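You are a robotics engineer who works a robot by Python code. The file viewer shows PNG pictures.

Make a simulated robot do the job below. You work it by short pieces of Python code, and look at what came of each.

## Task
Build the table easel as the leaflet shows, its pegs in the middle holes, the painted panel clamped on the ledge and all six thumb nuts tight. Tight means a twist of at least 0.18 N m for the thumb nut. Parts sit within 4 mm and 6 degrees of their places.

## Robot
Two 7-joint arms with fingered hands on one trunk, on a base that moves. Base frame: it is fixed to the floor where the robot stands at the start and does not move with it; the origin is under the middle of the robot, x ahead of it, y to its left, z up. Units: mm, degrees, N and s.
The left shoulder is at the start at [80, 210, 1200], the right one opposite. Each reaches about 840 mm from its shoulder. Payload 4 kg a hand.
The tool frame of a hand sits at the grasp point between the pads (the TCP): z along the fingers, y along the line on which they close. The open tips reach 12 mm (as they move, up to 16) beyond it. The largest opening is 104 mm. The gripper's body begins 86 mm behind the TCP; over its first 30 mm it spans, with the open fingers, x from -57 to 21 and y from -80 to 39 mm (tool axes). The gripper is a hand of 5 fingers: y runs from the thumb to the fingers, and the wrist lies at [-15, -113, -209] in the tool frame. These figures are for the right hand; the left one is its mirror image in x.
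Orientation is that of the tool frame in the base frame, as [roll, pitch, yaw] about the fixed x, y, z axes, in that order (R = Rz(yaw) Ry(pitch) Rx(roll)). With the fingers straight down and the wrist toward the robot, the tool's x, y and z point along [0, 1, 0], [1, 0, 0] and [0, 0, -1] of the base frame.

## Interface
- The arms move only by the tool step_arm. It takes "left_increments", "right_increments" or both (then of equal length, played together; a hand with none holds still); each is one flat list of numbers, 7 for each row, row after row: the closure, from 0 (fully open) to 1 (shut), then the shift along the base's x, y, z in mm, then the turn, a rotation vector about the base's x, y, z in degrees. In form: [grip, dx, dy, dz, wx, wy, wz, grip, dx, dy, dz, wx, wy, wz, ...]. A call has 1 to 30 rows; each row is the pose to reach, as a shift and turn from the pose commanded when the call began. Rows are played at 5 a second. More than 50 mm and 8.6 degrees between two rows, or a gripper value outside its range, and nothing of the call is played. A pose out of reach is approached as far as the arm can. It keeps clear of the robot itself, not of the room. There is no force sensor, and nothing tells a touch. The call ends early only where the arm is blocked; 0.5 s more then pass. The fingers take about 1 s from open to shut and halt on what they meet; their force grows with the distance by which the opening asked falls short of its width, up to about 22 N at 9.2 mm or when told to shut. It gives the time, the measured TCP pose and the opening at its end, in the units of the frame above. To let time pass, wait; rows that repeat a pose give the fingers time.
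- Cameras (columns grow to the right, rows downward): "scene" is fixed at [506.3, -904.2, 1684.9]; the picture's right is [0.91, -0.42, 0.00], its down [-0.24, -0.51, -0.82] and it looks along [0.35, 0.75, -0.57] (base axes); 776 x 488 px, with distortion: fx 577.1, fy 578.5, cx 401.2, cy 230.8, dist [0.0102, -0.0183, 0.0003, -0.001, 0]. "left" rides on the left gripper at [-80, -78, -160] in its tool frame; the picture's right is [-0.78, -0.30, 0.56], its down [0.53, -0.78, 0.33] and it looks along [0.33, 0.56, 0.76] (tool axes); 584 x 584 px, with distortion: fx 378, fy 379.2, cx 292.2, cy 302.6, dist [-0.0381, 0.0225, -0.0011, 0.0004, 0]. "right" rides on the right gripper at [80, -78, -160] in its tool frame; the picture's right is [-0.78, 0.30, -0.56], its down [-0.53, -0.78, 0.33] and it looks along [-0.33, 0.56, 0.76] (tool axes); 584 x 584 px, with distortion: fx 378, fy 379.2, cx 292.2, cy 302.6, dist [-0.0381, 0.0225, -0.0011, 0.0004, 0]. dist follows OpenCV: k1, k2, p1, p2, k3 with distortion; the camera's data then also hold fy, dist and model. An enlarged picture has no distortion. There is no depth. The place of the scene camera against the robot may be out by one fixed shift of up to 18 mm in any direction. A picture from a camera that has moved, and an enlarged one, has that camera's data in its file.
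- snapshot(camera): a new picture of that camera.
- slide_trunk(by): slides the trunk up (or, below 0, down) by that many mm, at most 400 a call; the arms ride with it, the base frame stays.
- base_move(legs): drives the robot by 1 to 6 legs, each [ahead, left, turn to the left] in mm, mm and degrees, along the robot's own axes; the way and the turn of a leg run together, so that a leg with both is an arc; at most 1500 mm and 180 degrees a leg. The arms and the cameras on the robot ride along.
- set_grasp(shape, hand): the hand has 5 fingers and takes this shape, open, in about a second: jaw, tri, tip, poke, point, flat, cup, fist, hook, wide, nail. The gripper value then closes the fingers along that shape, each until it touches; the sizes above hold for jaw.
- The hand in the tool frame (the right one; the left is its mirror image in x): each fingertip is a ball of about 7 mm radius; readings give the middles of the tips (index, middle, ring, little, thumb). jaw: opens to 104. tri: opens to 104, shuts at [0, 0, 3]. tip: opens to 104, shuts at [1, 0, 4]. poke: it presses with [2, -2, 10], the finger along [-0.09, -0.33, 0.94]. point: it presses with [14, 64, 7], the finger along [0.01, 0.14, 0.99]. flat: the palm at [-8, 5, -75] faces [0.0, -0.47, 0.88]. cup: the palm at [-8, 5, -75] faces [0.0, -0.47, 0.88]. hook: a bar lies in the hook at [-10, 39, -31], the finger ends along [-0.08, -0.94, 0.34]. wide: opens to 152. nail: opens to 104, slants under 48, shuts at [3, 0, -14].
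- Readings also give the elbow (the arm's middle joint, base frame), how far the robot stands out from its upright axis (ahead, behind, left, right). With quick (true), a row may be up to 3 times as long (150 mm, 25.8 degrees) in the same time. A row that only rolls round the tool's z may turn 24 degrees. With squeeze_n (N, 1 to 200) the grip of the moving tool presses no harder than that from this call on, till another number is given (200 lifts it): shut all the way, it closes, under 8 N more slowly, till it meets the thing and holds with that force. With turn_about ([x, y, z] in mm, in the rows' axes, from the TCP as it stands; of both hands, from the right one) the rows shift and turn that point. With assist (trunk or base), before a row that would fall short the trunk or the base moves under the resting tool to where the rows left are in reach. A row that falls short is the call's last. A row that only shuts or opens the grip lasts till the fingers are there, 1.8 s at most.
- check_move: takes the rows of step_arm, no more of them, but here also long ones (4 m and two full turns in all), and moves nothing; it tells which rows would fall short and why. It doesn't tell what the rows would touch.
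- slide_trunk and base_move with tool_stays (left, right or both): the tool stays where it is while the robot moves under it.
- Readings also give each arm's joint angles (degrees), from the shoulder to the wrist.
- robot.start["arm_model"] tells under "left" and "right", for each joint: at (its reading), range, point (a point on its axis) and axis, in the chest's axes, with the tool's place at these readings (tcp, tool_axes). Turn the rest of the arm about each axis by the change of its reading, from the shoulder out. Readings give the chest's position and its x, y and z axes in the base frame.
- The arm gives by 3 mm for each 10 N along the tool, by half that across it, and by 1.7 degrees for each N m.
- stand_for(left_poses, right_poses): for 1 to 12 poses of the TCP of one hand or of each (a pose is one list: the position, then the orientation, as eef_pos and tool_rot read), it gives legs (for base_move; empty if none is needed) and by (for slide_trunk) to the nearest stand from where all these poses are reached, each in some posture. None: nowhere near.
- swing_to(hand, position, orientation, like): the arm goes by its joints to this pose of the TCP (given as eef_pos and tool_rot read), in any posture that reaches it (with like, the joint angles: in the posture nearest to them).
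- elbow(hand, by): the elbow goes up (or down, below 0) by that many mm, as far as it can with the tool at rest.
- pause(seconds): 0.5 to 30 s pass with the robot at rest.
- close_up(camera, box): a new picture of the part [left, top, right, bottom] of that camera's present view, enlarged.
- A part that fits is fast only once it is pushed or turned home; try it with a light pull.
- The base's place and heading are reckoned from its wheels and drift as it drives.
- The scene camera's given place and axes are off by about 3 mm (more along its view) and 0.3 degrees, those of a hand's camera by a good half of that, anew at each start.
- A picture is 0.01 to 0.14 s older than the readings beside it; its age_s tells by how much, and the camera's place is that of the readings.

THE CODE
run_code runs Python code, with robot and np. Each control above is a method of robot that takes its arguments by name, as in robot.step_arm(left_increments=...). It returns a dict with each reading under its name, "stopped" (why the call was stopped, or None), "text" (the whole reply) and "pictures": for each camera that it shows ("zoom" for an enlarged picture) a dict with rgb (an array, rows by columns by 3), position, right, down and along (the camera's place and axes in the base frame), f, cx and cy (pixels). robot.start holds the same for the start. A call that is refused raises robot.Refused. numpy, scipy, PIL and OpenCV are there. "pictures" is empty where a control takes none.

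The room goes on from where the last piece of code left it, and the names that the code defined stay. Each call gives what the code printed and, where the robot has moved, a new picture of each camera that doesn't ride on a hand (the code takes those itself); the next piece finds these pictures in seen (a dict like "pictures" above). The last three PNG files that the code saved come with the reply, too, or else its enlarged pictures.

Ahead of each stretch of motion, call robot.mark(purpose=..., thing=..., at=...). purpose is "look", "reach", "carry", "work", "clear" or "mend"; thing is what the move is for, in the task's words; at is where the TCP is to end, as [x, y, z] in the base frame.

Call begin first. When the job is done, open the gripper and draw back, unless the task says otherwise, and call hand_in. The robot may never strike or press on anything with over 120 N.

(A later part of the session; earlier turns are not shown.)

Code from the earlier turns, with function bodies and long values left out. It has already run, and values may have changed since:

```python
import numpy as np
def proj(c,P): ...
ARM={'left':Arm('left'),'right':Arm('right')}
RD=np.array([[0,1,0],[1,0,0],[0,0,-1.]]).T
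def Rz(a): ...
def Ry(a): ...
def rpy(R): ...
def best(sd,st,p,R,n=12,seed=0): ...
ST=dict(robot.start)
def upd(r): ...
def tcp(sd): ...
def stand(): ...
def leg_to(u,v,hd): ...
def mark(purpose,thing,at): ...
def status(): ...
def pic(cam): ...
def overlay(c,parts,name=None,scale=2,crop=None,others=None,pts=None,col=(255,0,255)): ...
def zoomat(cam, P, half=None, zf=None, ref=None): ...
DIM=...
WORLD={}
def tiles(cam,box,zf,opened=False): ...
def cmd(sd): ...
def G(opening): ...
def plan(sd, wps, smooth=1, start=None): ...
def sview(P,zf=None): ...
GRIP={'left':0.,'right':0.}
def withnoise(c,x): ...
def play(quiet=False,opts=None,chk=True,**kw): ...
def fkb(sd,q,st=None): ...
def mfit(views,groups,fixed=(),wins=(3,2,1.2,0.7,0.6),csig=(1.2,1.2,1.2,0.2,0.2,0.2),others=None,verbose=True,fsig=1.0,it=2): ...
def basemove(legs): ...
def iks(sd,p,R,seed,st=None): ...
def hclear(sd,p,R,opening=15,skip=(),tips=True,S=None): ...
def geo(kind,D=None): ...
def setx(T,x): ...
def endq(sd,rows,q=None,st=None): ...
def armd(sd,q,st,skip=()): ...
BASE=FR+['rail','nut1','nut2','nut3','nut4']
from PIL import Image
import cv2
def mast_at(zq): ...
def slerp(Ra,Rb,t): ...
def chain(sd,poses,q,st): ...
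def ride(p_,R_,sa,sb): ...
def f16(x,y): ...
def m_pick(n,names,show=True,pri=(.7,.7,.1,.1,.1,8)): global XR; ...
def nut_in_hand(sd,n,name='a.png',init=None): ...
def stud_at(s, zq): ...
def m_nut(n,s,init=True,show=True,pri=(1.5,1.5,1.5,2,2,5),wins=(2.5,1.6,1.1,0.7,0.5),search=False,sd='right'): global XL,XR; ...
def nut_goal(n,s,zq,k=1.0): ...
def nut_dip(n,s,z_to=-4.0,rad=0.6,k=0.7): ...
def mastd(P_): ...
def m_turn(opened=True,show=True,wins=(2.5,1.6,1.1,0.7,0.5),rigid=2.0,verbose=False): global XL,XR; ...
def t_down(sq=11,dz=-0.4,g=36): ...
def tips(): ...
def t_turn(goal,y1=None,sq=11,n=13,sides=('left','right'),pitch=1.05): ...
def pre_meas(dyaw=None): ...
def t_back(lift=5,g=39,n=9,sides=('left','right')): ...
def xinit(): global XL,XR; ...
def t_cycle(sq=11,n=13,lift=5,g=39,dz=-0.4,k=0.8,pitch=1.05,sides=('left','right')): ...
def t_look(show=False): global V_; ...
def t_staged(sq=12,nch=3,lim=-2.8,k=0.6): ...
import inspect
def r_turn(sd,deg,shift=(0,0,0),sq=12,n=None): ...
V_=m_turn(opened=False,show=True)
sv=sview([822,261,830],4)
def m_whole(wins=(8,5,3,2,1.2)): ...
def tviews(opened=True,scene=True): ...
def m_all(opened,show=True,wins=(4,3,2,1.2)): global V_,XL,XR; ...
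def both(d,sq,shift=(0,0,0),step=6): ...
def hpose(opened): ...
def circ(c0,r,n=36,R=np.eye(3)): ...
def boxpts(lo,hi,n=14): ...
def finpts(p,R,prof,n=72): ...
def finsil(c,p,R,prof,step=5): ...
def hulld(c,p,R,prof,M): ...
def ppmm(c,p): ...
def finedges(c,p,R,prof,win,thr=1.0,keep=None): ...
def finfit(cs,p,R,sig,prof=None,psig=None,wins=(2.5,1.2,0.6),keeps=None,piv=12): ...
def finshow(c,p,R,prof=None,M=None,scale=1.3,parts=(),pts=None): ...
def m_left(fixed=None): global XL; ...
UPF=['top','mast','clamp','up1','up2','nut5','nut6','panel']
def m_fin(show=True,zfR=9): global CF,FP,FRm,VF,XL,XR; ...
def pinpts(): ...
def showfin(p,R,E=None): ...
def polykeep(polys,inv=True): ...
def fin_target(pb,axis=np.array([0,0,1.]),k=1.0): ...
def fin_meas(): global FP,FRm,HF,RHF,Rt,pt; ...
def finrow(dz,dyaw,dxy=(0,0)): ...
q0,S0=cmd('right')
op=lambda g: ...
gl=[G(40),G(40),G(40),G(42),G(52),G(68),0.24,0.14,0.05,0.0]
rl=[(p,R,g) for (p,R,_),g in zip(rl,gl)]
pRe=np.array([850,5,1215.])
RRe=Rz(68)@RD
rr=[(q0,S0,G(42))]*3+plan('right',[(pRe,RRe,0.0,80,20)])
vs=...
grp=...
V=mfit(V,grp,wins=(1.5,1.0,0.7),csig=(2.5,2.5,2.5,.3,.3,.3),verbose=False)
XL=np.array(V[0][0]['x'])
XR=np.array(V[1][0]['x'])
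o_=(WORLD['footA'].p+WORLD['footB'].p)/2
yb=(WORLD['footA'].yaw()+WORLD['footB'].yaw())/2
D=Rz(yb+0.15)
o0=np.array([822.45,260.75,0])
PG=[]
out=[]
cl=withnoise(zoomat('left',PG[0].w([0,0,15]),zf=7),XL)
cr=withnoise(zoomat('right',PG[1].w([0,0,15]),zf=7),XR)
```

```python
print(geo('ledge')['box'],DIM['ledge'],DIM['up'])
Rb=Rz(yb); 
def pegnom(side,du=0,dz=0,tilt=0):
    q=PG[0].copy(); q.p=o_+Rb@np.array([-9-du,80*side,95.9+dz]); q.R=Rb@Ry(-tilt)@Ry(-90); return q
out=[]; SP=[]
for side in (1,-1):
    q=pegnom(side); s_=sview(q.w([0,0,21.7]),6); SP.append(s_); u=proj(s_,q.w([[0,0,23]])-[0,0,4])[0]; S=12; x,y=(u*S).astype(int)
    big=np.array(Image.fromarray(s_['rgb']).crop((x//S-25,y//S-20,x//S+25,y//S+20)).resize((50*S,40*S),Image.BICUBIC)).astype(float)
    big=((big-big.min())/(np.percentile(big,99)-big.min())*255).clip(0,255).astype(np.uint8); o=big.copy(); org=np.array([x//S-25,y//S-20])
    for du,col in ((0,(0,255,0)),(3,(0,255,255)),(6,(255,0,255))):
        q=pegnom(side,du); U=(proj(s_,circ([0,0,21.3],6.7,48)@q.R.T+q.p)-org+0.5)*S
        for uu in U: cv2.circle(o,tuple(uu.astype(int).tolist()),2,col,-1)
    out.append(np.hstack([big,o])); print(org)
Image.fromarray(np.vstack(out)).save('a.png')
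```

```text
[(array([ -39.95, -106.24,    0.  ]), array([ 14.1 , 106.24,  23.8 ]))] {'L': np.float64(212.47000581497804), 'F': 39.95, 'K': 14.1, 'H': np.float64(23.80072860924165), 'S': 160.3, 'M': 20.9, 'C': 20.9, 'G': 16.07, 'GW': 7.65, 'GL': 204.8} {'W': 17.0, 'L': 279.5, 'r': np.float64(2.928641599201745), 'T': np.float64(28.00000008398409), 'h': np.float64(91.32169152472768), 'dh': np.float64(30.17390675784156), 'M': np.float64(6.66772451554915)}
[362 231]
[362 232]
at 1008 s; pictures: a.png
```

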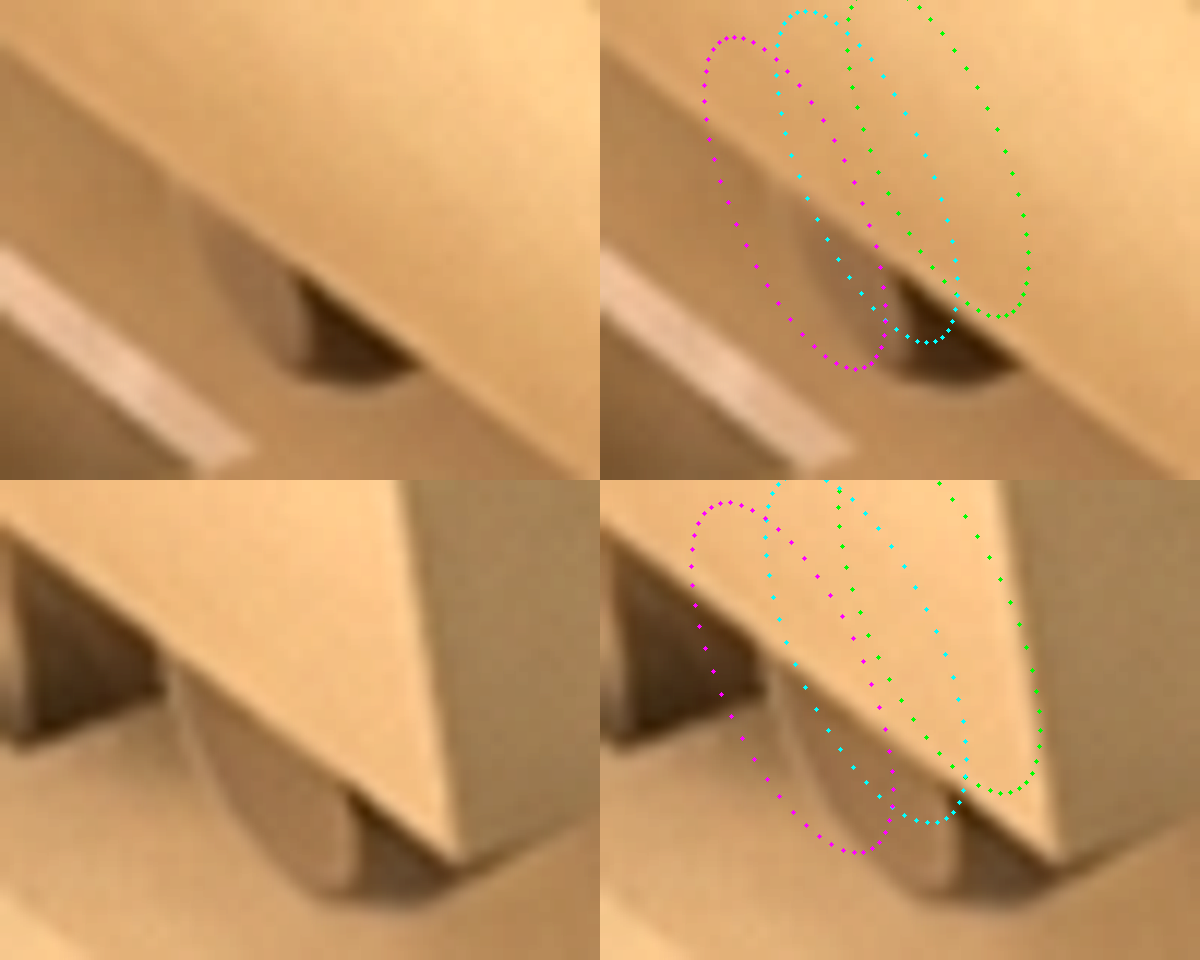

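```python
def crop_at(c,P_,half=14,size=420):
    k=ppmm(c,np.array(P_)); u=proj(c,np.array([P_]))[0]; h_=half*k
    M=np.array([[2*h_/size,0,u[0]-h_],[0,2*h_/size,u[1]-h_]]); im=cv2.warpAffine(c['rgb'],M,(size,size),flags=cv2.INTER_CUBIC|cv2.WARP_INVERSE_MAP).astype(float)
    return ((im-im.min())/(np.percentile(im,99)-im.min()+1e-6)*255).clip(0,255).astype(np.uint8)
hist=[('t928',sv),('t944',V_[2][1]),('t969',VF[2][1]),('t975',V[2][1]),('now',sview(np.array([818,261,900.]),6))]
rows_=[]
for side in (1,-1):
    P_=pegnom(side).w([0,0,23])-[0,0,3]; rows_.append(np.hstack([crop_at(c,P_,size=360) for n_,c in hist]))
Image.fromarray(np.vstack(rows_)).save('a.png')
r1=robot.snapshot(camera='scene'); print({k:r1[k] for k in r1 if 'open' in k or k=='t'}, r1['text'][:300])
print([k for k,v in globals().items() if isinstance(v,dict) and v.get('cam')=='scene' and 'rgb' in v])
```

```text
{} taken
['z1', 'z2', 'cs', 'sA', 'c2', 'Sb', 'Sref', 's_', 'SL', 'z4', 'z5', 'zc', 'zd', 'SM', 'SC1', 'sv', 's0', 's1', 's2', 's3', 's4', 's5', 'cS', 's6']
at 1011 s; pictures: a.png
```

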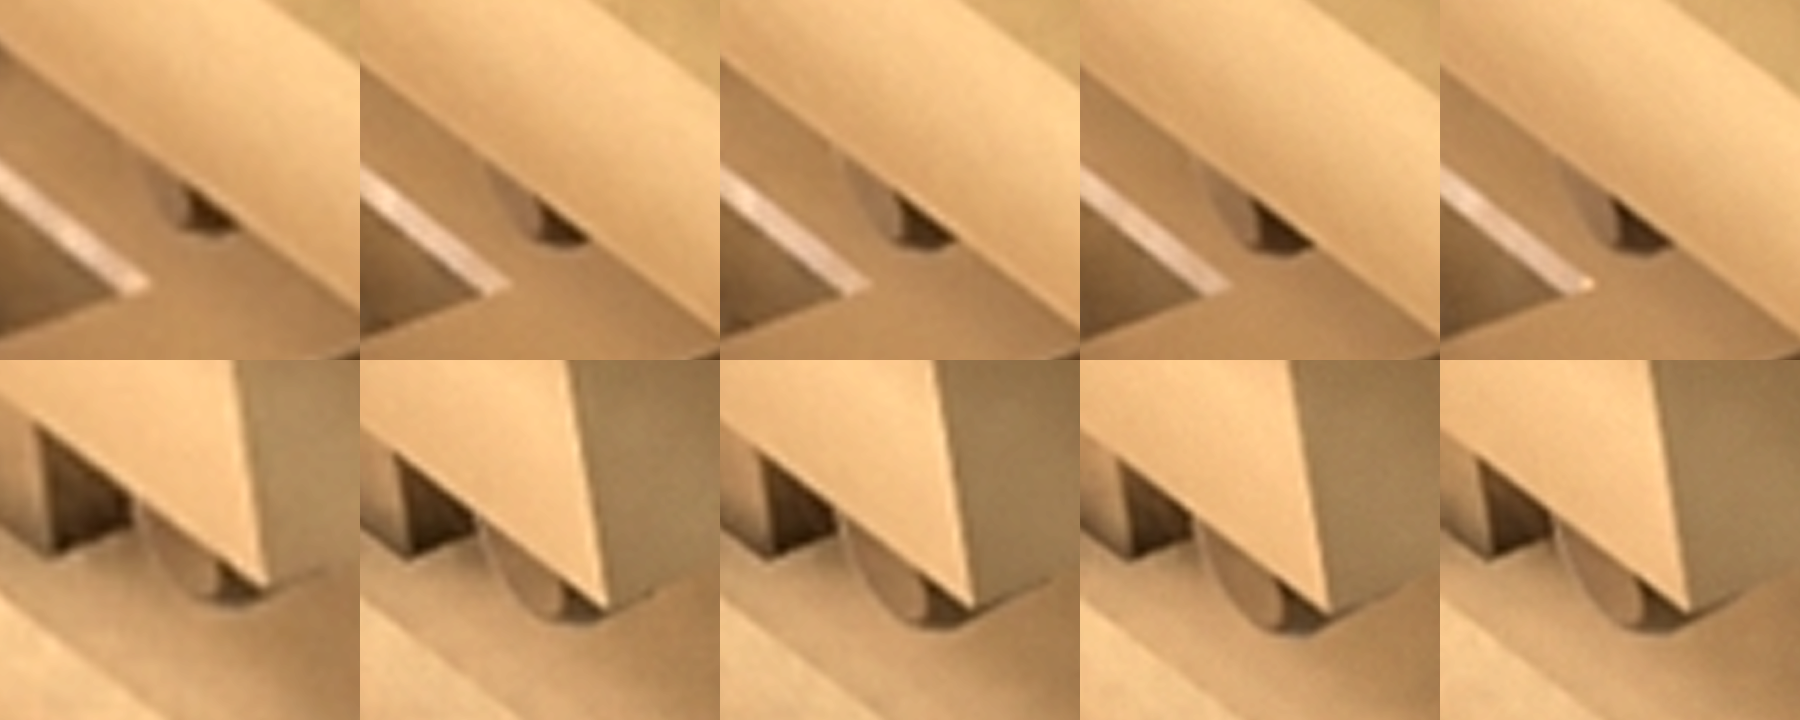

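```python
names=['z1','z2','cs','c2','Sb','Sref','SL','z4','z5','zc','zd','SM','SC1','s0','s1','s2','s3','s4','s5','cS']
tl=[]
for n_ in names:
    c=globals()[n_]
    try:
        r_=[]
        for P_ in (np.array([793,340.8,892.]),np.array([791.5,180.7,892.])):
            u=proj(c,P_[None])[0]
            r_.append(crop_at(c,P_,half=22,size=260) if 0<u[0]<776 and 0<u[1]<488 else np.zeros((260,260,3),np.uint8))
        im=np.vstack(r_).copy()
        if im.max()>0: cv2.putText(im,n_,(5,20),0,0.7,(0,255,0),2); tl.append(im)
    except Exception as e: print(n_,e)
print(len(tl))
while len(tl)%7: tl.append(np.zeros_like(tl[0]))
Image.fromarray(np.vstack([np.hstack(tl[i:i+7]) for i in range(0,len(tl),7)])).save('a.png')
```

```text
6
at 1011 s; pictures: a.png
```

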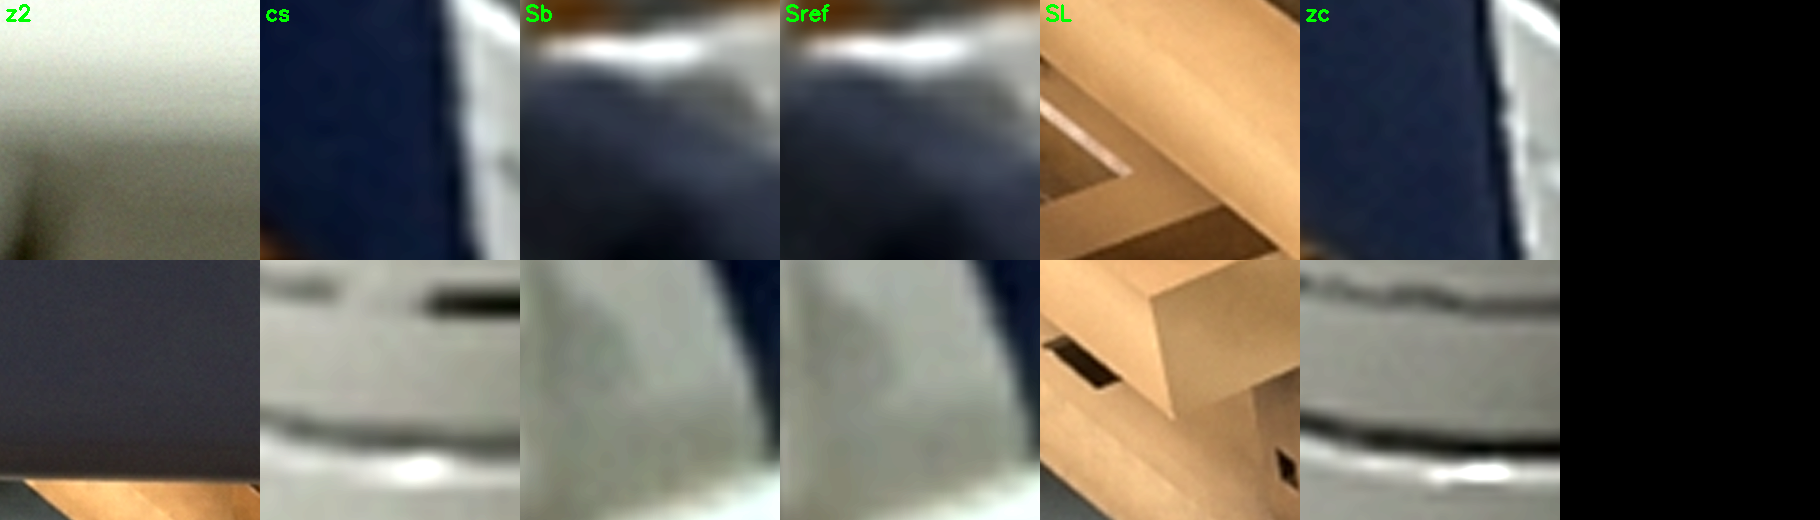

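```python
import linecache
ks=[k for k in linecache.cache if k.startswith('code')]; print(len(ks),ks[:3],ks[-3:])
hit=[k for k in ks if len(linecache.cache[k])>2 and any('peg' in l for l in linecache.cache[k][2])]
print(hit)
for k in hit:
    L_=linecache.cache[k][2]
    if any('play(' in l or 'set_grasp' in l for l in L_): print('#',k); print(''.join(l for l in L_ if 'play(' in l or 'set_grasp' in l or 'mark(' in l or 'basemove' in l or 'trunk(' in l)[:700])
```

```text
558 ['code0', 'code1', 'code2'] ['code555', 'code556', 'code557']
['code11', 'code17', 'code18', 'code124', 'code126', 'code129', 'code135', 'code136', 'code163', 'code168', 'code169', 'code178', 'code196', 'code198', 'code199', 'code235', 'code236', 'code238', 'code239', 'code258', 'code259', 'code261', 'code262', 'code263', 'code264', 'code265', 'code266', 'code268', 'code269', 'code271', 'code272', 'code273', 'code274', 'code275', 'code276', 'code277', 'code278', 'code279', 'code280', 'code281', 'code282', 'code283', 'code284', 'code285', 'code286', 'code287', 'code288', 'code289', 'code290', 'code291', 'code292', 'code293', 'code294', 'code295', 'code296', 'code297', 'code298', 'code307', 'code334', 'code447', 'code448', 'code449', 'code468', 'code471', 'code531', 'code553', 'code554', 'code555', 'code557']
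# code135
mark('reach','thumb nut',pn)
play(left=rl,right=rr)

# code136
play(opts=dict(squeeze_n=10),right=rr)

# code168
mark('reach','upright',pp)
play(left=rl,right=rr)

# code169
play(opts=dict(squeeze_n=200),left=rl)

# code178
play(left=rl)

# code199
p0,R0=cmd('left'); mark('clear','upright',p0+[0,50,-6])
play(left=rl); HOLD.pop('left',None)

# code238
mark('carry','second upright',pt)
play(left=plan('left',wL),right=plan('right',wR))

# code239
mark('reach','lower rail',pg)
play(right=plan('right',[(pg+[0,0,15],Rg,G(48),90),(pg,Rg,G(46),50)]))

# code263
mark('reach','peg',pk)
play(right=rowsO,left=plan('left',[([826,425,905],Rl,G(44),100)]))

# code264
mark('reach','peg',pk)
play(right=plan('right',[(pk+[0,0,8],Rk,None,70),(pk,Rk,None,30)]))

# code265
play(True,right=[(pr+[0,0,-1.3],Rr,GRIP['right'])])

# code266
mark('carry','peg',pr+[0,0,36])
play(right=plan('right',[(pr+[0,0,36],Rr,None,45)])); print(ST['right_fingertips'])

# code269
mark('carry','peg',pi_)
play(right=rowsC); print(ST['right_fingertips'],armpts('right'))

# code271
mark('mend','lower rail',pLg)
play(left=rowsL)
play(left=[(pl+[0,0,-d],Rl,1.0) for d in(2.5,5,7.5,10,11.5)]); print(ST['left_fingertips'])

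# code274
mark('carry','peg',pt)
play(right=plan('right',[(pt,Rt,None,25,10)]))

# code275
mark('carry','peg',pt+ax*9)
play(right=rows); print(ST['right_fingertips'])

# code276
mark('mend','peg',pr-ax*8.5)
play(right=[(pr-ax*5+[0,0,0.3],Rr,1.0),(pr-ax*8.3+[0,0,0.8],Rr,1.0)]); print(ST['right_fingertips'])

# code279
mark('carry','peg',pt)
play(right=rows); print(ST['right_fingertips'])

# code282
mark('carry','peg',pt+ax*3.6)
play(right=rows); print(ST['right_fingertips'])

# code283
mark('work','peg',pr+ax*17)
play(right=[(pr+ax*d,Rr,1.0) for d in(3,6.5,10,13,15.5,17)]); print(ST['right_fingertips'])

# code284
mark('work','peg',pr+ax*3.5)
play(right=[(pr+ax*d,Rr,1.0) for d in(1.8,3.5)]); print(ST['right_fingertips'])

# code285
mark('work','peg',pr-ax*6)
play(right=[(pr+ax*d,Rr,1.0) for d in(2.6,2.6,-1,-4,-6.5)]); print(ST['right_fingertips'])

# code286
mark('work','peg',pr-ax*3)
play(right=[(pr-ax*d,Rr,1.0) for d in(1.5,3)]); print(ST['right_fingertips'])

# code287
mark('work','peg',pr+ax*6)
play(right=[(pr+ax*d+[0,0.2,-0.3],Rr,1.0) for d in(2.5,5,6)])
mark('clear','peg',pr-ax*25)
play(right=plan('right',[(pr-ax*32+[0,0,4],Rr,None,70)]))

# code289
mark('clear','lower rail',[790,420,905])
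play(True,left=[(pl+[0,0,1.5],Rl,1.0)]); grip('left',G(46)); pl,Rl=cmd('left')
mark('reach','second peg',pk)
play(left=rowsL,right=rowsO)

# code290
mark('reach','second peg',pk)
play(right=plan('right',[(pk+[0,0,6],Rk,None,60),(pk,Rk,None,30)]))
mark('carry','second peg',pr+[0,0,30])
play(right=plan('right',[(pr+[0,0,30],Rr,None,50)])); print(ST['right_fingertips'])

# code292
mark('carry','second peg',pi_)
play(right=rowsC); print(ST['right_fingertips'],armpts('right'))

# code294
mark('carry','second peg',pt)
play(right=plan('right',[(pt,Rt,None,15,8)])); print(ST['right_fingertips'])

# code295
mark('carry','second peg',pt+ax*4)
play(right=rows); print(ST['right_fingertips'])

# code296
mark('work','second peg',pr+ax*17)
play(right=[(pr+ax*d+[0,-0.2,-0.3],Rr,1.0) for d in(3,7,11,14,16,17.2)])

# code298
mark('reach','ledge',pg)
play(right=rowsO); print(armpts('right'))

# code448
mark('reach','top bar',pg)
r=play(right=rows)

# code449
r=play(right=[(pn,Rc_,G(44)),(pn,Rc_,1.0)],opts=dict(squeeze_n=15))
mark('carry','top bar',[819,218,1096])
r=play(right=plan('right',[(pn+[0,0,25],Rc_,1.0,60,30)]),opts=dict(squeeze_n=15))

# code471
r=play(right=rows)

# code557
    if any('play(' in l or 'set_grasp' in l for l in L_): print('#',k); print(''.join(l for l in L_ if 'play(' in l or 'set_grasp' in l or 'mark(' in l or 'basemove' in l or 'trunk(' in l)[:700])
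at 1011 s; pictures: none, as the robot has not moved
```

```python
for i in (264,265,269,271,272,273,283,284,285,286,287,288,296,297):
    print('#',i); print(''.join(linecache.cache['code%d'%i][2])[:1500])
```

```text
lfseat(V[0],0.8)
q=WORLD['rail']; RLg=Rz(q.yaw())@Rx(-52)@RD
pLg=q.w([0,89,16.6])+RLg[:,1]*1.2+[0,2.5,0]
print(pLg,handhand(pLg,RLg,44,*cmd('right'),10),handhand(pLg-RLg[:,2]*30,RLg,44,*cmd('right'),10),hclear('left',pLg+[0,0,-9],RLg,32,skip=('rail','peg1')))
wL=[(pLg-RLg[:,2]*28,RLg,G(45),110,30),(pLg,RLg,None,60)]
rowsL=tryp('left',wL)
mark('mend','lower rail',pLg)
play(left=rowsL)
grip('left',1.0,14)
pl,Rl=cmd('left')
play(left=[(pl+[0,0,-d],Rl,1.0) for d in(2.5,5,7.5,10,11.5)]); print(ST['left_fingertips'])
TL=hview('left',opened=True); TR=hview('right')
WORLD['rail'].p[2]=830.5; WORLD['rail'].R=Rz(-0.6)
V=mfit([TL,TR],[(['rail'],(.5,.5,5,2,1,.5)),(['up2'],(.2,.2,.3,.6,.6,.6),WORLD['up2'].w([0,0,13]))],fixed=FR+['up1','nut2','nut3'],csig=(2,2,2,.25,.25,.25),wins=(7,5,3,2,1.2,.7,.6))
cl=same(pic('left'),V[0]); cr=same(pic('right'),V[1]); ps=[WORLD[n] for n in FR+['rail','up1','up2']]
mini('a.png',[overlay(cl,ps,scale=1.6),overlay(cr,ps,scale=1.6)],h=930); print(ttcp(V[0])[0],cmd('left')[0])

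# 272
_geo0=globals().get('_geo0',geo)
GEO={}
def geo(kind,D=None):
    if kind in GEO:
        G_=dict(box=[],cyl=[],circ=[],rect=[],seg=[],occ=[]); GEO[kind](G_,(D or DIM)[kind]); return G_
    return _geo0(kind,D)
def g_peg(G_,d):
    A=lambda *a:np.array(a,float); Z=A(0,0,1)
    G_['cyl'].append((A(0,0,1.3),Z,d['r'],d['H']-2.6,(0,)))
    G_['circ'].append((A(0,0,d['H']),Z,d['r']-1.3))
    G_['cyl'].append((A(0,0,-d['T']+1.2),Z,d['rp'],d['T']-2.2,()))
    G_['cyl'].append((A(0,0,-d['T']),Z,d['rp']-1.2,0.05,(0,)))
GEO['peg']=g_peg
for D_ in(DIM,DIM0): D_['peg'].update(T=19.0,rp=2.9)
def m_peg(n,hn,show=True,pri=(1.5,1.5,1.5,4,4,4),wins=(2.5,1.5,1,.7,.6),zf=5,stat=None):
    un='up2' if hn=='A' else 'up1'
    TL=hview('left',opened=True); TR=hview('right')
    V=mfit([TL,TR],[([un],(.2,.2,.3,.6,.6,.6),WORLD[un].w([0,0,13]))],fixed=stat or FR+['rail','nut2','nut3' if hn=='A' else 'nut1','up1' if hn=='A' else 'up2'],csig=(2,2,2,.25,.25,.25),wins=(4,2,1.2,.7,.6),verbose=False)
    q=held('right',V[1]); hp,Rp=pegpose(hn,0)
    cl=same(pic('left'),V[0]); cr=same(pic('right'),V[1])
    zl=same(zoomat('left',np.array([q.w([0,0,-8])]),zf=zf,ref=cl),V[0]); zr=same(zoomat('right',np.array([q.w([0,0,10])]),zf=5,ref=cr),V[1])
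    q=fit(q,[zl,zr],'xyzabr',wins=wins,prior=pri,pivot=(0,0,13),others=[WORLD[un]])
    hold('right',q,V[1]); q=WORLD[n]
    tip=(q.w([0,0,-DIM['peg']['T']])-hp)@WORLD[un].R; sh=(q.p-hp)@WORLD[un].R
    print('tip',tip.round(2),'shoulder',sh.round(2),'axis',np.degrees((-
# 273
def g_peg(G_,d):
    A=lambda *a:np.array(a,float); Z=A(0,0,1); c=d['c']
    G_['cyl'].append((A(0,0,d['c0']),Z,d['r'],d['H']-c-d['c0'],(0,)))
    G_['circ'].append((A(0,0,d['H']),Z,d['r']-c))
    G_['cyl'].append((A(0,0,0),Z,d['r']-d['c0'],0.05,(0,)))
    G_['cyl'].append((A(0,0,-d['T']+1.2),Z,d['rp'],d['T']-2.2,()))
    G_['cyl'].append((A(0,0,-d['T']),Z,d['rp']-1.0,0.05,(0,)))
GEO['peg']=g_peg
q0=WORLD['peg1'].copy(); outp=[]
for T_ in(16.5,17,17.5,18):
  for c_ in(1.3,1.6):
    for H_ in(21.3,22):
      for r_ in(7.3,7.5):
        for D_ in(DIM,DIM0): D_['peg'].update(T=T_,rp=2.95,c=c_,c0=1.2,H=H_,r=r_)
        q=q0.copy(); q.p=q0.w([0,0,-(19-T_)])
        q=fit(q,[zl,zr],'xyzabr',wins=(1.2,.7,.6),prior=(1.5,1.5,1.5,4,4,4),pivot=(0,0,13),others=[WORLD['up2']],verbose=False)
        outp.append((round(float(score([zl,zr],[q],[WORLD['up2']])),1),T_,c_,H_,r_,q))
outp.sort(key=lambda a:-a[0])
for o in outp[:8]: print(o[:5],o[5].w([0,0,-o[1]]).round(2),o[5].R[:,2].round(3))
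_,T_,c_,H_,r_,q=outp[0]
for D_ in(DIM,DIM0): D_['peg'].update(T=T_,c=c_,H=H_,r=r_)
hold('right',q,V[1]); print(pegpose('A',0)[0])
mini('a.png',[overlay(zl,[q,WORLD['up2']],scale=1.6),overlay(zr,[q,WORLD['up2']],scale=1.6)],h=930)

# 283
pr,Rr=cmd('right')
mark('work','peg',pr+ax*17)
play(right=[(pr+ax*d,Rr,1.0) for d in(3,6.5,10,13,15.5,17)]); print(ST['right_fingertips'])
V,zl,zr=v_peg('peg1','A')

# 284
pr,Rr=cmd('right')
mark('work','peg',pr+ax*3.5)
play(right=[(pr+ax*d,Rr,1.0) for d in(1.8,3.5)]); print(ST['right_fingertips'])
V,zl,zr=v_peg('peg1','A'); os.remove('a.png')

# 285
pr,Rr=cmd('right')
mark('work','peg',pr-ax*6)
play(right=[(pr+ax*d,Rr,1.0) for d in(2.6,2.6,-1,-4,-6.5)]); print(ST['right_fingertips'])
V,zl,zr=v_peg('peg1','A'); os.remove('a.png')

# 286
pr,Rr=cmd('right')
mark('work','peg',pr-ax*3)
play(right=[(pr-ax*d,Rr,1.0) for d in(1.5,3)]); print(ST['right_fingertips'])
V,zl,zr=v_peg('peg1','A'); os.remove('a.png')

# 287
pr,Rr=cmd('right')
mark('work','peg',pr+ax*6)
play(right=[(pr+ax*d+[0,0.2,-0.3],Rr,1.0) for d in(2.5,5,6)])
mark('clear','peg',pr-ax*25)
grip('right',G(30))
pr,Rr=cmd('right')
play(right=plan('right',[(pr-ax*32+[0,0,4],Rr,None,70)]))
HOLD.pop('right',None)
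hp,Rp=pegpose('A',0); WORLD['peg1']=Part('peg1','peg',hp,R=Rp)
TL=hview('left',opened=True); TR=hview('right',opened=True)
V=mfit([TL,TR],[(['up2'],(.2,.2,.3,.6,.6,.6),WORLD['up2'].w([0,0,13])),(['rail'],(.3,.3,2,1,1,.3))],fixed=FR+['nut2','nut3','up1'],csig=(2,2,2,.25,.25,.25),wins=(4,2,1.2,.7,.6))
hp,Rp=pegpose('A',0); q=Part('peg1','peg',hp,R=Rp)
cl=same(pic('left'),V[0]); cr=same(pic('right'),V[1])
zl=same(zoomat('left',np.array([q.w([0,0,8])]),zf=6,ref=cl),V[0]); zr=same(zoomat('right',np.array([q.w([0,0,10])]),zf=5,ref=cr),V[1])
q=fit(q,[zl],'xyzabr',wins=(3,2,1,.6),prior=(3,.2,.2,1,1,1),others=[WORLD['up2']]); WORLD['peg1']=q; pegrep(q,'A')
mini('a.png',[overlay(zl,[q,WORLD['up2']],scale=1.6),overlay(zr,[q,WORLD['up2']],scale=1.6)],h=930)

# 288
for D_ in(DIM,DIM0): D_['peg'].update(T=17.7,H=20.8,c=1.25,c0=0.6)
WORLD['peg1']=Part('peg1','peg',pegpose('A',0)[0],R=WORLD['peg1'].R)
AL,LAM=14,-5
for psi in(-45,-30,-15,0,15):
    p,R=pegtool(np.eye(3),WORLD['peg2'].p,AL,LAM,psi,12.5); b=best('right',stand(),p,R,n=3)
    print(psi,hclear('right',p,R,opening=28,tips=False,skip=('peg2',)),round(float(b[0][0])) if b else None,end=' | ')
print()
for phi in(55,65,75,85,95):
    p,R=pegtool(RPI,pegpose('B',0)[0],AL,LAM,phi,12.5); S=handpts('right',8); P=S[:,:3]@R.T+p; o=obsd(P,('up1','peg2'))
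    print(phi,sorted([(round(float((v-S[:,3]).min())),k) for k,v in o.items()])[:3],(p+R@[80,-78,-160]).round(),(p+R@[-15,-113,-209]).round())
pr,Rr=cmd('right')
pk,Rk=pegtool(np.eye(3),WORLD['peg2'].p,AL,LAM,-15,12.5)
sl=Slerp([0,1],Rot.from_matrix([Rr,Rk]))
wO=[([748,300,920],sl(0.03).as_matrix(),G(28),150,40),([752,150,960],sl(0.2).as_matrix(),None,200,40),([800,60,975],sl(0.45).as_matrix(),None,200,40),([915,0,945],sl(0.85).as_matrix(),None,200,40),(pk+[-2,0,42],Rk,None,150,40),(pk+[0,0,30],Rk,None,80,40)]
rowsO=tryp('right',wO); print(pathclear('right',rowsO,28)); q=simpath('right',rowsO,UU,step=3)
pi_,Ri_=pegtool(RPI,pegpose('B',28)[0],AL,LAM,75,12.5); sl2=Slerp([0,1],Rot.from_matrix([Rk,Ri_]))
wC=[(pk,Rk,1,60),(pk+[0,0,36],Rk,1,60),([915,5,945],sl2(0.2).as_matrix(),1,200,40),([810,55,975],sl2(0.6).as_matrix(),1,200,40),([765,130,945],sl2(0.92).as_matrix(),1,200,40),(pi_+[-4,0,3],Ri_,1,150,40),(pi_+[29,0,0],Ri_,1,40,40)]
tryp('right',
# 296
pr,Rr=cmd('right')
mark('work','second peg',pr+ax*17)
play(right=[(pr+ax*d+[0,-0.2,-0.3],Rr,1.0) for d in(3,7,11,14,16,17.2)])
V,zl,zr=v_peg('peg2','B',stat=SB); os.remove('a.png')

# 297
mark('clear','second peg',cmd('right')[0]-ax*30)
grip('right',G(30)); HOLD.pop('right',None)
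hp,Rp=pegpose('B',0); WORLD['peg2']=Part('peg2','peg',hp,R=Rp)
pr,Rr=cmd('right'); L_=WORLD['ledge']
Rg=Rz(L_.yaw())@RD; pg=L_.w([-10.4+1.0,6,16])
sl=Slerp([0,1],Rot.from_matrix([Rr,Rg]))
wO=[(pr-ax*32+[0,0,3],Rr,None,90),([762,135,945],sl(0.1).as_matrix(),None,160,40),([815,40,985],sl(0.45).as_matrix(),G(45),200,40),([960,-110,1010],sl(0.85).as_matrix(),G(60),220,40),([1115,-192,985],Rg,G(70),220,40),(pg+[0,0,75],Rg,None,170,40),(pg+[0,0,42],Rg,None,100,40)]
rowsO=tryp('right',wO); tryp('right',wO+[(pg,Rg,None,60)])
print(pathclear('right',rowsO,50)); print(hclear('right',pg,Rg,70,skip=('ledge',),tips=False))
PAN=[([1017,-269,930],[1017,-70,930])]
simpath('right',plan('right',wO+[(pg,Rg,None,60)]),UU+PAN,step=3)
at 1011 s; pictures: none, as the robot has not moved
```

```python
FT=np.array([0.09,-0.33,0.94]); FT/=np.linalg.norm(FT); PT=np.array([-2,-2,10.])
def pokeR(psi,th,rho):
    # finger along yaw psi, pitched down th; rho=0: tool y to -v (thumb side left), rho=90: y up
    d=Rz(psi)@np.array([np.cos(np.radians(th)),0,-np.sin(np.radians(th))]); r_=Rz(psi)@np.array([0,-1.,0]); up=np.cross(r_,d); 
    if up[2]<0: up=-up
    yv=np.cos(np.radians(rho))*r_+np.sin(np.radians(rho))*up
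    yt=np.array([0,1.,0])-FT*FT[1]; yt/=np.linalg.norm(yt)
    return np.c_[d,yv,np.cross(d,yv)]@np.c_[FT,yt,np.cross(FT,yt)].T
def E2B(a,b,z): return np.r_[(o_+Rb@np.array([a,b,0.]))[:2],z]
qL=np.array(ST['left_joint angles'],float); qR=np.array(ST['right_joint angles'],float); st0=np.array(stand())
print({k:ST[k] for k in ST if 'stand' in k or 'chest' in k})
for dz in (-150,-250):
  st=st0+[0,0,0,dz]
  for rho in (30,0,-30,-60,-90,-135,-180):
    o=[]
    for psi in (-20,0,20):
        R=pokeR(psi,10,rho); m_=[]
        for b in (80,-80):
            for a in (-75,-30):
                p=E2B(a,b,892)-R@PT; s_=best('left',st,p,R,n=4); m_.append(round(s_[0][0]) if s_ else None)
        o.append((psi,m_,(p+R@[15,-113,-209]).round().astype(int).tolist()))
    print(dz,rho,o)
```

```text
{'stands out': [480.0, 270.0, 568.0, 563.0], 'chest position': [435.5, 148.9, 1447.7], 'chest axes': [[0.7992, 0.6011, -0.0021], [-0.6011, 0.7992, -0.0003], [0.0015, 0.0015, 1.0]]}
-150 30 [(-20, [None, None, 4, 2], [689, 405, 867]), (0, [5, 11, 5, 4], [620, 356, 867]), (20, [9, 8, 18, 18], [572, 285, 867])]
-150 0 [(-20, [6, None, 4, 4], [706, 404, 958]), (0, [8, 16, 3, 3], [636, 360, 958]), (20, [3, 5, 10, 13], [586, 295, 958])]
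-150 -30 [(-20, [5, 7, 2, 2], [705, 359, 1040]), (0, [4, 9, 5, 8], [651, 318, 1040]), (20, [4, 5, 19, 30], [614, 260, 1040])]
-150 -60 [(-20, [10, 15, 3, 6], [687, 282, 1090]), (0, [3, 8, 23, 28], [660, 239, 1090]), (20, [21, 26, 23, 23], [649, 190, 1090])]
-150 -90 [(-20, [27, 26, 3, 3], [656, 195, 1095]), (0, [5, 4, 7, 5], [660, 146, 1095]), (20, [10, 4, 17, 9], [681, 103, 1095])]
-150 -135 [(-20, [21, 24, 38, 42], [604, 93, 1017]), (0, [34, 36, 16, 16], [647, 33, 1017]), (20, [24, 23, 9, 7], [707, -9, 1017])]
-150 -180 [(-20, [29, 36, 29, 27], [573, 77, 884]), (0, [31, 31, 28, 25], [623, 8, 884]), (20, [27, 24, 19, 19], [694, -40, 884])]
-250 30 [(-20, [4, 2, 4, 4], [689, 405, 867]), (0, [5, 12, 5, 7], [620, 356, 867]), (20, [15, 21, 10, 15], [572, 285, 867])]
-250 0 [(-20, [4, 4, 6, 8], [706, 404, 958]), (0, [10, 16, 4, 7], [636, 360, 958]), (20, [6, 9, 2, 4], [586, 295, 958])]
-250 -30 [(-20, [10, 9, 4, 6], [705, 359, 1040]), (0, [13, 8, 5, 8], [651, 318, 1040]), (20, [7, 14, 10, 15], [614, 260, 1040])]
-250 -60 [(-20, [3, 11, 3, 6], [687, 282, 1090]), (0, [3, 10, 8, 15], [660, 239, 1090]), (20, [13, 19, 7, 9], [649, 190, 1090])]
-250 -90 [(-20, [13, 6, 3, 3], [656, 195, 1095]), (0, [5, 13, 8, 2], [660, 146, 1095]), (20, [4, 3, 3, 3], [681, 103, 1095])]
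-250 -135 [(-20, [13, 12, 22, 26], [604, 93, 1017]), (0, [17, 23, 3, 13], [647, 33, 1017]), (20, [10, 10, 5, 4], [707, -9, 1017])]
-250 -180 [(-20, [19, 25, 23, 28], [573, 77, 884]), (0, [26, 31, 14, 10], [623, 8, 884]), (20, [13, 11, 4, 13], [694, -40, 884])]
at 1011 s; pictures: none, as the robot has not moved
```

```python
MX=np.diag([-1.,1,1]); MY=np.diag([1.,-1,1])
def pokeRr(psi,th,rho): return MY@pokeR(-psi,th,rho)@MX
PTr=np.array([2,-2,10.])
pr0,Rr0=cmd('right')
for dz in (-100,-200,-300):
  st=st0+[0,0,0,dz]
  for rho in (30,0,-30,-60,-90):
    o=[]
    for psi in (0,20,40):
        R=pokeRr(psi,10,rho)
        poses=[(pr0+[0,0,dz],Rr0)]+[(E2B(a,b,892)-R@PTr,R) for a,b in ((-75,-80),(-30,-80),(-60,-80),(-60,80),(-30,80))]
        ms,q=chain('right',poses,qR,st)
        o.append((psi,ms,None if q is None else q.round().astype(int).tolist()))
    print(dz,rho,o)
```

```text
-100 30 [(0, [-1], None), (20, [-1], None), (40, [-1], None)]
-100 0 [(0, [-1], None), (20, [-1], None), (40, [-1], None)]
-100 -30 [(0, [11, 8, 10, 19, 32], [-27, 58, -115, 66, -1, -57, 14]), (20, [4, 5, 4, 15, 31], [-10, 55, -116, 73, -12, -37, 1]), (40, [5, 10, 7, 15, 28], [-1, 58, -119, 73, -17, -12, -8])]
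-100 -60 [(0, [13, 11, 13, 17, 24], [-41, 73, -123, 53, 55, -53, -22]), (20, [8, 6, 7, 12, 16], [-33, 77, -131, 65, 49, -40, -29]), (40, [4, 2, 3, 6, 4], [-31, 83, -143, 71, 43, -22, -33])]
-100 -90 [(0, [16, 14, 15, 3, 2], [-65, 66, -117, 4, 90, -70, -78]), (20, [10, 8, 9, 13, 20], [-50, 73, -127, 37, 83, -61, -75]), (40, [3, 2, 4, 7, 13], [-43, 78, -134, 55, 76, -50, -80])]
-200 30 [(0, [-1], None), (20, [-1], None), (40, [-1], None)]
-200 0 [(0, [7, 5, 6, 18, 40], [-14, 47, -107, 79, -39, -68, 29]), (20, [-1], None), (40, [2, 13, 7, 17, 48], [23, 35, -99, 82, -42, 8, -2])]
-200 -30 [(0, [10, 11, 13, 20, 28], [-25, 76, -119, 82, 15, -64, 14]), (20, [10, 9, 9, 17, 27], [-11, 75, -120, 90, 5, -45, 2]), (40, [10, 13, 11, 17, 25], [-1, 78, -122, 89, 1, -18, -9])]
-200 -60 [(0, [14, 17, 18, 21, 24], [-37, 88, -123, 67, 64, -59, -23]), (20, [14, 12, 14, 16, 18], [-30, 92, -129, 78, 60, -45, -33]), (40, [11, 9, 10, 9, 7], [-28, 100, -140, 84, 60, -24, -43])]
-200 -90 [(0, [17, 20, 21, 23, 26], [-52, 82, -121, 33, 90, -78, -67]), (20, [16, 16, 17, 19, 22], [-44, 87, -125, 53, 85, -69, -72]), (40, [12, 10, 11, 14, 17], [-38, 93, -130, 68, 81, -58, -81])]
-300 30 [(0, [3, 8, 8, 23, 42], [-15, 36, -94, 80, -72, -73, 45]), (20, [-1], None), (40, [-1], None)]
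-300 0 [(0, [4, 10, 12, 18, 32], [-18, 72, -115, 94, -15, -80, 33]), (20, [4, 9, 7, 19, 40], [7, 56, -107, 101, -30, -43, 12]), (40, [6, 21, 16, 25, 42], [19, 57, -105, 98, -21, -8, -2])]
-300 -30 [(0, [8, 21, 21, 26, 29], [-25, 95, -118, 92, 32, -66, 13]), (20, [7, 17, 15, 24, 29], [-12, 95, -118, 100, 22, -46, 2]), (40, [8, 21, 17, 25, 26], [-2, 97, -121, 99, 20, -18, -10])]
-300 -60 [(0, [14, 14, 15, 17, 23], [-34, 101, -118, 74, 74, -65, -29]), (20, [12, 11, 12, 13, 19], [-26, 105, -120, 85, 73, -51, -42]), (40, [9, 6, 8, 8, 12], [-21, 112, -128, 91, 81, -32, -63])]
-300 -90 [(0, [13, 19, 19, 22, 29], [-48, 94, -118, 42, 93, -86, -67]), (20, [12, 15, 15, 18, 25], [-41, 99, -119, 61, 89, -78, -75]), (40, [10, 10, 11, 14, 21], [-33, 103, -120, 75, 87, -68, -86])]
at 1011 s; pictures: none, as the robot has not moved
```

```python
pl0,Rl0=cmd('left')
for yw in (0,-10,-20,-30):
    R=Rz(yw)@RD; p=E2B(-0.5,43,1098.3+10.5)
    ms,q=chain('left',[(pl0,Rl0),(p+[0,0,30],R)],qL,st0); o=[]
    for dz in (-50,-100,-150,-200,-230):
        q,e=iks('left',p+[0,0,10],R,q,st0+[0,0,0,dz]); rg=ARM['left'].rng; o.append((dz,round(e),round(np.minimum(q-rg[:,0],rg[:,1]-q).min())))
    print(yw,ms,o,q.round(),hclear('left',p,R,opening=0,skip=('top',)),fkb('left',q,st0+[0,0,0,-230])[2][3].round())
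for dz in (-170,-220):
  st=st0+[0,0,0,dz]
  for rho in (-25,-35,-45):
    for psi in (0,10):
        R=pokeRr(psi,10,rho)
        poses=[(pr0+[0,0,dz],Rr0),(E2B(-110,-150,960)-R@PTr,slerp(Rr0,R,0.7) if 0 else R)]+[(E2B(a,b,892)-R@PTr,R) for a,b in ((-65,-80),(-30,-80),(-60,-80),(-60,80),(-30,80))]
        ms,q=chain('right',poses,qR,st); p=poses[3][0]
        qb=chain('right',poses[:4],qR,st)[1]
        print(dz,rho,psi,ms,None if qb is None else (qb.round().astype(int).tolist(),fkb('right',qb,st)[2][[3,5]].round().astype(int).tolist()),'cam',(p+R@[80,-78,-160]).round(),'z',R[:,2].round(2))
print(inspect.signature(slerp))
```

```text
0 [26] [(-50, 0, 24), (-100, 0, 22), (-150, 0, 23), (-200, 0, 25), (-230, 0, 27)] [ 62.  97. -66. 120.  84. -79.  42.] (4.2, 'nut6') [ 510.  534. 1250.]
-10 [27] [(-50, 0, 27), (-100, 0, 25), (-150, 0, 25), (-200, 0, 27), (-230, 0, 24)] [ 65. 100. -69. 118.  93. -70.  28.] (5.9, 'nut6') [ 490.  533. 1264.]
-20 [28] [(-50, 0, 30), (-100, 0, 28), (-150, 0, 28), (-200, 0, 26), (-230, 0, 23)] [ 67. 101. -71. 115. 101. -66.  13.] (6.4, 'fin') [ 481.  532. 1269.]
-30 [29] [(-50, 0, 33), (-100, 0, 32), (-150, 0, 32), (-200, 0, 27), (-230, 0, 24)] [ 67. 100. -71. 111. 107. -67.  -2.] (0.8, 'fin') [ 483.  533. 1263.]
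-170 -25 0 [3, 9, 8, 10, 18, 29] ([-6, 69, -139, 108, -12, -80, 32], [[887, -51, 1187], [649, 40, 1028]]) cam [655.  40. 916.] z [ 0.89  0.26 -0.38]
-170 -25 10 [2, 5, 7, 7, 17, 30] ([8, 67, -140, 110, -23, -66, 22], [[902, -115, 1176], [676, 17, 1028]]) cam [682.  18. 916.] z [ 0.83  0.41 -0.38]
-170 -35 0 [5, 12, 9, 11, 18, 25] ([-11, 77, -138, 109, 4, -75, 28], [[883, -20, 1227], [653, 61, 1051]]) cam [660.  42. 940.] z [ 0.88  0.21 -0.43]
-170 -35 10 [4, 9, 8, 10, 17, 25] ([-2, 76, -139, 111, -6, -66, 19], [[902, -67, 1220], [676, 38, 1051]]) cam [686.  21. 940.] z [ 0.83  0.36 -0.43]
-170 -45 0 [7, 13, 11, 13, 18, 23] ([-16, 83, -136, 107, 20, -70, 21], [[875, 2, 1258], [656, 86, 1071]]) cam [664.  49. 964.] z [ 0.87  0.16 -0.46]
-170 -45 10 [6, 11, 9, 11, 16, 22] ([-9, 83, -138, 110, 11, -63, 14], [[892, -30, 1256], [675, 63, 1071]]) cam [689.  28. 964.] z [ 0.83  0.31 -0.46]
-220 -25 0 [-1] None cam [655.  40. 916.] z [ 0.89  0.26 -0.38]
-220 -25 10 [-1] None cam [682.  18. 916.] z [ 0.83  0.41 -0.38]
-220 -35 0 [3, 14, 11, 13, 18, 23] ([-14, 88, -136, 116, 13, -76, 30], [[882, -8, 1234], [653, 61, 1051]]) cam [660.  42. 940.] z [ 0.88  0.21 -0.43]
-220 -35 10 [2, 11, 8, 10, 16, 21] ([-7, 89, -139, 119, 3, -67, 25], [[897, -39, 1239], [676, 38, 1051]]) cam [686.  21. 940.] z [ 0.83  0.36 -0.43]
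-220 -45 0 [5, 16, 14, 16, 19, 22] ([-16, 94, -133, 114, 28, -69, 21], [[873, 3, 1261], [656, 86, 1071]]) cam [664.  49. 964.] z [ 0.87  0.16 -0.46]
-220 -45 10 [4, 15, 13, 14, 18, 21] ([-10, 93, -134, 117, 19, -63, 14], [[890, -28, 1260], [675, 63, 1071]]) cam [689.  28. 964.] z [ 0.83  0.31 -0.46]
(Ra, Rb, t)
at 1011 s; pictures: none, as the robot has not moved
```

```python
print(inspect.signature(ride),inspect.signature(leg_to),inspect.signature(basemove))
def carry(p,R,sa,sb):
    D=Rz(sb[2]-sa[2]); return D@(p-[sa[0],sa[1],0])+[sb[0],sb[1],sb[3]-sa[3]],D@R
Rtop=Rz(-15)@RD; ptop=E2B(-0.5,42,1108.8)
out=[]
for su,sv_,sh in ((479,13,19.5),(380,60,19.5),(330,100,19.5),(330,170,10),(300,120,19.5),(280,170,19.5),(330,60,30)):
  for cz in (1250,):
    st=np.array([su,sv_,sh,cz],float)
    a,b_=carry(pl0,Rl0,st0,st); mL,ql=chain('left',[(a,b_),(ptop+[-60,30,60],Rtop),(ptop,Rtop)],qL,st)
    for rho in (-20,-40):
      for psi in (0,20):
        R=pokeRr(psi,10,rho); a,b_=carry(pr0,Rr0,st0,st)
        poses=[(a,b_)]+[(E2B(a_,b,892)-R@PTr,R) for a_,b in ((-65,-80),(-30,-80),(-60,-80),(-60,80),(-30,80))]
        ms,q=chain('right',poses,qR,st)
        if q is None: continue
        print((su,sv_,sh,cz),rho,psi,'L',mL,'R',ms,q.round().astype(int).tolist(),'elb',fkb('right',q,st)[2][3].round(),armd('right',q,st))
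```

```text
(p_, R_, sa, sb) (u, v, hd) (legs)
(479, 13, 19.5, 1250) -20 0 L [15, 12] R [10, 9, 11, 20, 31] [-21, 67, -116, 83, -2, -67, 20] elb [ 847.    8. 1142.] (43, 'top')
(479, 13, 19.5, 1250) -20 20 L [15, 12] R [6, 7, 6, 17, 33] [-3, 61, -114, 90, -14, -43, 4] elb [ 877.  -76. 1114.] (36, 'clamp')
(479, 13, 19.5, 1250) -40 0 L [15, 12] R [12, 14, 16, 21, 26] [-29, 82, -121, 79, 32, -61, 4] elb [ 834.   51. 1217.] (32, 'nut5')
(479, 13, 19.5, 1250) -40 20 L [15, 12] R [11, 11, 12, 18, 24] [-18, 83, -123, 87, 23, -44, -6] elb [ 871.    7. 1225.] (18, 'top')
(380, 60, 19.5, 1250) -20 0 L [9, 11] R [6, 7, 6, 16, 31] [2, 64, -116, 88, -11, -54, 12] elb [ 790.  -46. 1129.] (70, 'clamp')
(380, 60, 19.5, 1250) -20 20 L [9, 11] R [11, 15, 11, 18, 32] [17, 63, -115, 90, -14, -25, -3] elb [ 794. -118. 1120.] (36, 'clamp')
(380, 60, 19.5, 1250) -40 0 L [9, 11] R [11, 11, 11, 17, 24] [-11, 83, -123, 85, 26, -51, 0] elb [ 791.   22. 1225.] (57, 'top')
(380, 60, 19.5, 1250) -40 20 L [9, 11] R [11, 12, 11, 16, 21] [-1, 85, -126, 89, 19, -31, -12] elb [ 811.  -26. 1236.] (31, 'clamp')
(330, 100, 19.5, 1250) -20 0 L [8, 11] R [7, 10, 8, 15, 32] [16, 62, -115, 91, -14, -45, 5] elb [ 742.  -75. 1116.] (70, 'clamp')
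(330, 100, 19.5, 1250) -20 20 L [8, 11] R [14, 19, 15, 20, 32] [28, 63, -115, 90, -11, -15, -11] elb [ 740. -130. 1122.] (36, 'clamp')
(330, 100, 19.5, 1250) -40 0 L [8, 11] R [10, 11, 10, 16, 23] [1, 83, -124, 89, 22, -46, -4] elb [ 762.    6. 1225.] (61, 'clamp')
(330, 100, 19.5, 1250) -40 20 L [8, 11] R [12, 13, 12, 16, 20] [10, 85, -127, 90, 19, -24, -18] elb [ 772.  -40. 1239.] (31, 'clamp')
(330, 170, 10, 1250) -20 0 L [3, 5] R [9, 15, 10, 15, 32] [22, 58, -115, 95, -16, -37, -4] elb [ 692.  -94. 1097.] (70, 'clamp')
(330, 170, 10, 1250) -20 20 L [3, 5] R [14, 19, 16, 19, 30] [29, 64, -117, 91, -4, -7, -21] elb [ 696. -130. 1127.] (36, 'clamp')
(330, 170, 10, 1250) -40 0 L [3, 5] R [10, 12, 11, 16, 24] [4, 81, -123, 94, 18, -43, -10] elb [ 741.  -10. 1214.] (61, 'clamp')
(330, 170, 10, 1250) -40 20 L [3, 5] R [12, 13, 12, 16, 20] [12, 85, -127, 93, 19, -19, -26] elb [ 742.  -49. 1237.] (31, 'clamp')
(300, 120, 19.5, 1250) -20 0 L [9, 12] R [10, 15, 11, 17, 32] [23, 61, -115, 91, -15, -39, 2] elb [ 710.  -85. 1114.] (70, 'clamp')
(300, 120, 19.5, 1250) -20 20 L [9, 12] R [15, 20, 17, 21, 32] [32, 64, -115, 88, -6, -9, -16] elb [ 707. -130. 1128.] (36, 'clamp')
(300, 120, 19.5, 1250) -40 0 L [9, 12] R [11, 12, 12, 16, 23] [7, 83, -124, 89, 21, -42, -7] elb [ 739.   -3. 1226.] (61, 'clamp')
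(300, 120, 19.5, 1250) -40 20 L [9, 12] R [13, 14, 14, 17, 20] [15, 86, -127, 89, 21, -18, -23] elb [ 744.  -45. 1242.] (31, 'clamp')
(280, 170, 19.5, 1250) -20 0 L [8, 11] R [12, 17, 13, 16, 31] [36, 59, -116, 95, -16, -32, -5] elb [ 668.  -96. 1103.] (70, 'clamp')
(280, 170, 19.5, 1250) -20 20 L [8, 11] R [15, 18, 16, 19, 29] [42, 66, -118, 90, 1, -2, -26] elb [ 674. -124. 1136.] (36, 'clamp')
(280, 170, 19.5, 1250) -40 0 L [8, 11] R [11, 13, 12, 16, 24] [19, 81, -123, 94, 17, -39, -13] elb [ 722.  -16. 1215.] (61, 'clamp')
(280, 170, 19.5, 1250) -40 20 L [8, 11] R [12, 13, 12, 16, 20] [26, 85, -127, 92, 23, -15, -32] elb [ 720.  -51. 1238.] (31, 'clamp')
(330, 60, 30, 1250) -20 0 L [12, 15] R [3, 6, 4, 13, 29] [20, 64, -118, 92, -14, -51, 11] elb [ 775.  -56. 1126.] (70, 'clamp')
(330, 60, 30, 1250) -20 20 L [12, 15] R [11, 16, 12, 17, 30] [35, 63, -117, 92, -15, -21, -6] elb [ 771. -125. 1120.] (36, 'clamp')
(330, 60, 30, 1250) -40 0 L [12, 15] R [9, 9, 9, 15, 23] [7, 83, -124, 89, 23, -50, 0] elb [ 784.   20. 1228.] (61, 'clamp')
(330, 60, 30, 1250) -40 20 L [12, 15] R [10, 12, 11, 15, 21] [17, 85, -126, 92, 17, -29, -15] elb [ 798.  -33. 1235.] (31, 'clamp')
at 1011 s; pictures: none, as the robot has not moved
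```

```python
mark('mend','pegs',E2B(-38,-80,892))
r=upd(robot.set_grasp(shape='poke',hand='right')); GRIP['right']=0.0
print(ST['right_fingertips'],ST['right_opening']); print(r['text'][:1500])
sA=sview(tcp('right')[0]+[0,0,60],4); cl=zoomat('left',tcp('right')[0]+[0,0,40],zf=3)
Image.fromarray(np.hstack([pic('right')['rgb'],cl['rgb'],np.vstack([sA['rgb'],np.zeros((96,776,3),np.uint8)])])).save('a.png')
```

```text
[[0.9, 7.4, 4.5], [-8.8, -3.2, -45.1], [-24.9, -7.2, -50.1], [-38.7, -9.3, -56.2], [11.6, 2.0, -36.9]] 0.0
t: 1013.5
left_eef_pos: [590.9, 628.9, 1240.8]
left_tool_rot: [179.8, -0.4, 52.4]
left_opening: 103.4
left_shape: tri
left_fingertips: [[-8.9, 58.1, 3.2], [8.6, 58.5, 4.1], [25.3, -7.3, -56.1], [36.2, -8.8, -62.4], [0.6, -60.3, 1.6]]
left_joint angles: [79.4, 82.8, -83.1, 96.4, 115.2, -77.6, -60.0]
left_elbow: [222.0, 620.8, 1409.8]
right_eef_pos: [795.7, 249.5, 1213.2]
right_tool_rot: [179.8, 0.2, 175.4]
right_opening: 0.0
right_shape: poke
right_fingertips: [[0.9, 7.4, 4.5], [-8.8, -3.2, -45.1], [-24.9, -7.2, -50.1], [-38.7, -9.3, -56.2], [11.6, 2.0, -36.9]]
right_joint angles: [69.9, 101.3, -102.9, 132.6, 76.4, -37.2, 21.0]
right_elbow: [859.6, -147.4, 1509.6]
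trunk travel left (down, up): [-823.0, 17.0]
robot x, y, heading: [433.9, 146.5, 37.1]
stands out: [480.0, 270.0, 568.0, 563.0]
chest position: [435.7, 148.8, 1449.4]
chest axes: [[0.7992, 0.6011, -0.0018], [-0.6011, 0.7992, -0.0003], [0.0013, 0.0014, 1.0]]
Traceback (most recent call last):
  File "code563", line 5, in <module>
    Image.fromarray(np.hstack([pic('right')['rgb'],cl['rgb'],np.vstack([sA['rgb'],np.zeros((96,776,3),np.uint8)])])).save('a.png')
                    ~~~~~~~~~^^^^^^^^^^^^^^^^^^^^^^^^^^^^^^^^^^^^^^^^^^^^^^^^^^^^^^^^^^^^^^^^^^^^^^^^^^^^^^^^^^^^^^
ValueError: all the input array dimensions except for the concatenation axis must match exactly, but along dimension 0, the array at index 0 has size 584 and the array at index 2 has size 583
at 1013 s; pictures: scene, 8512_zoom.png, 8514_zoom.png
```

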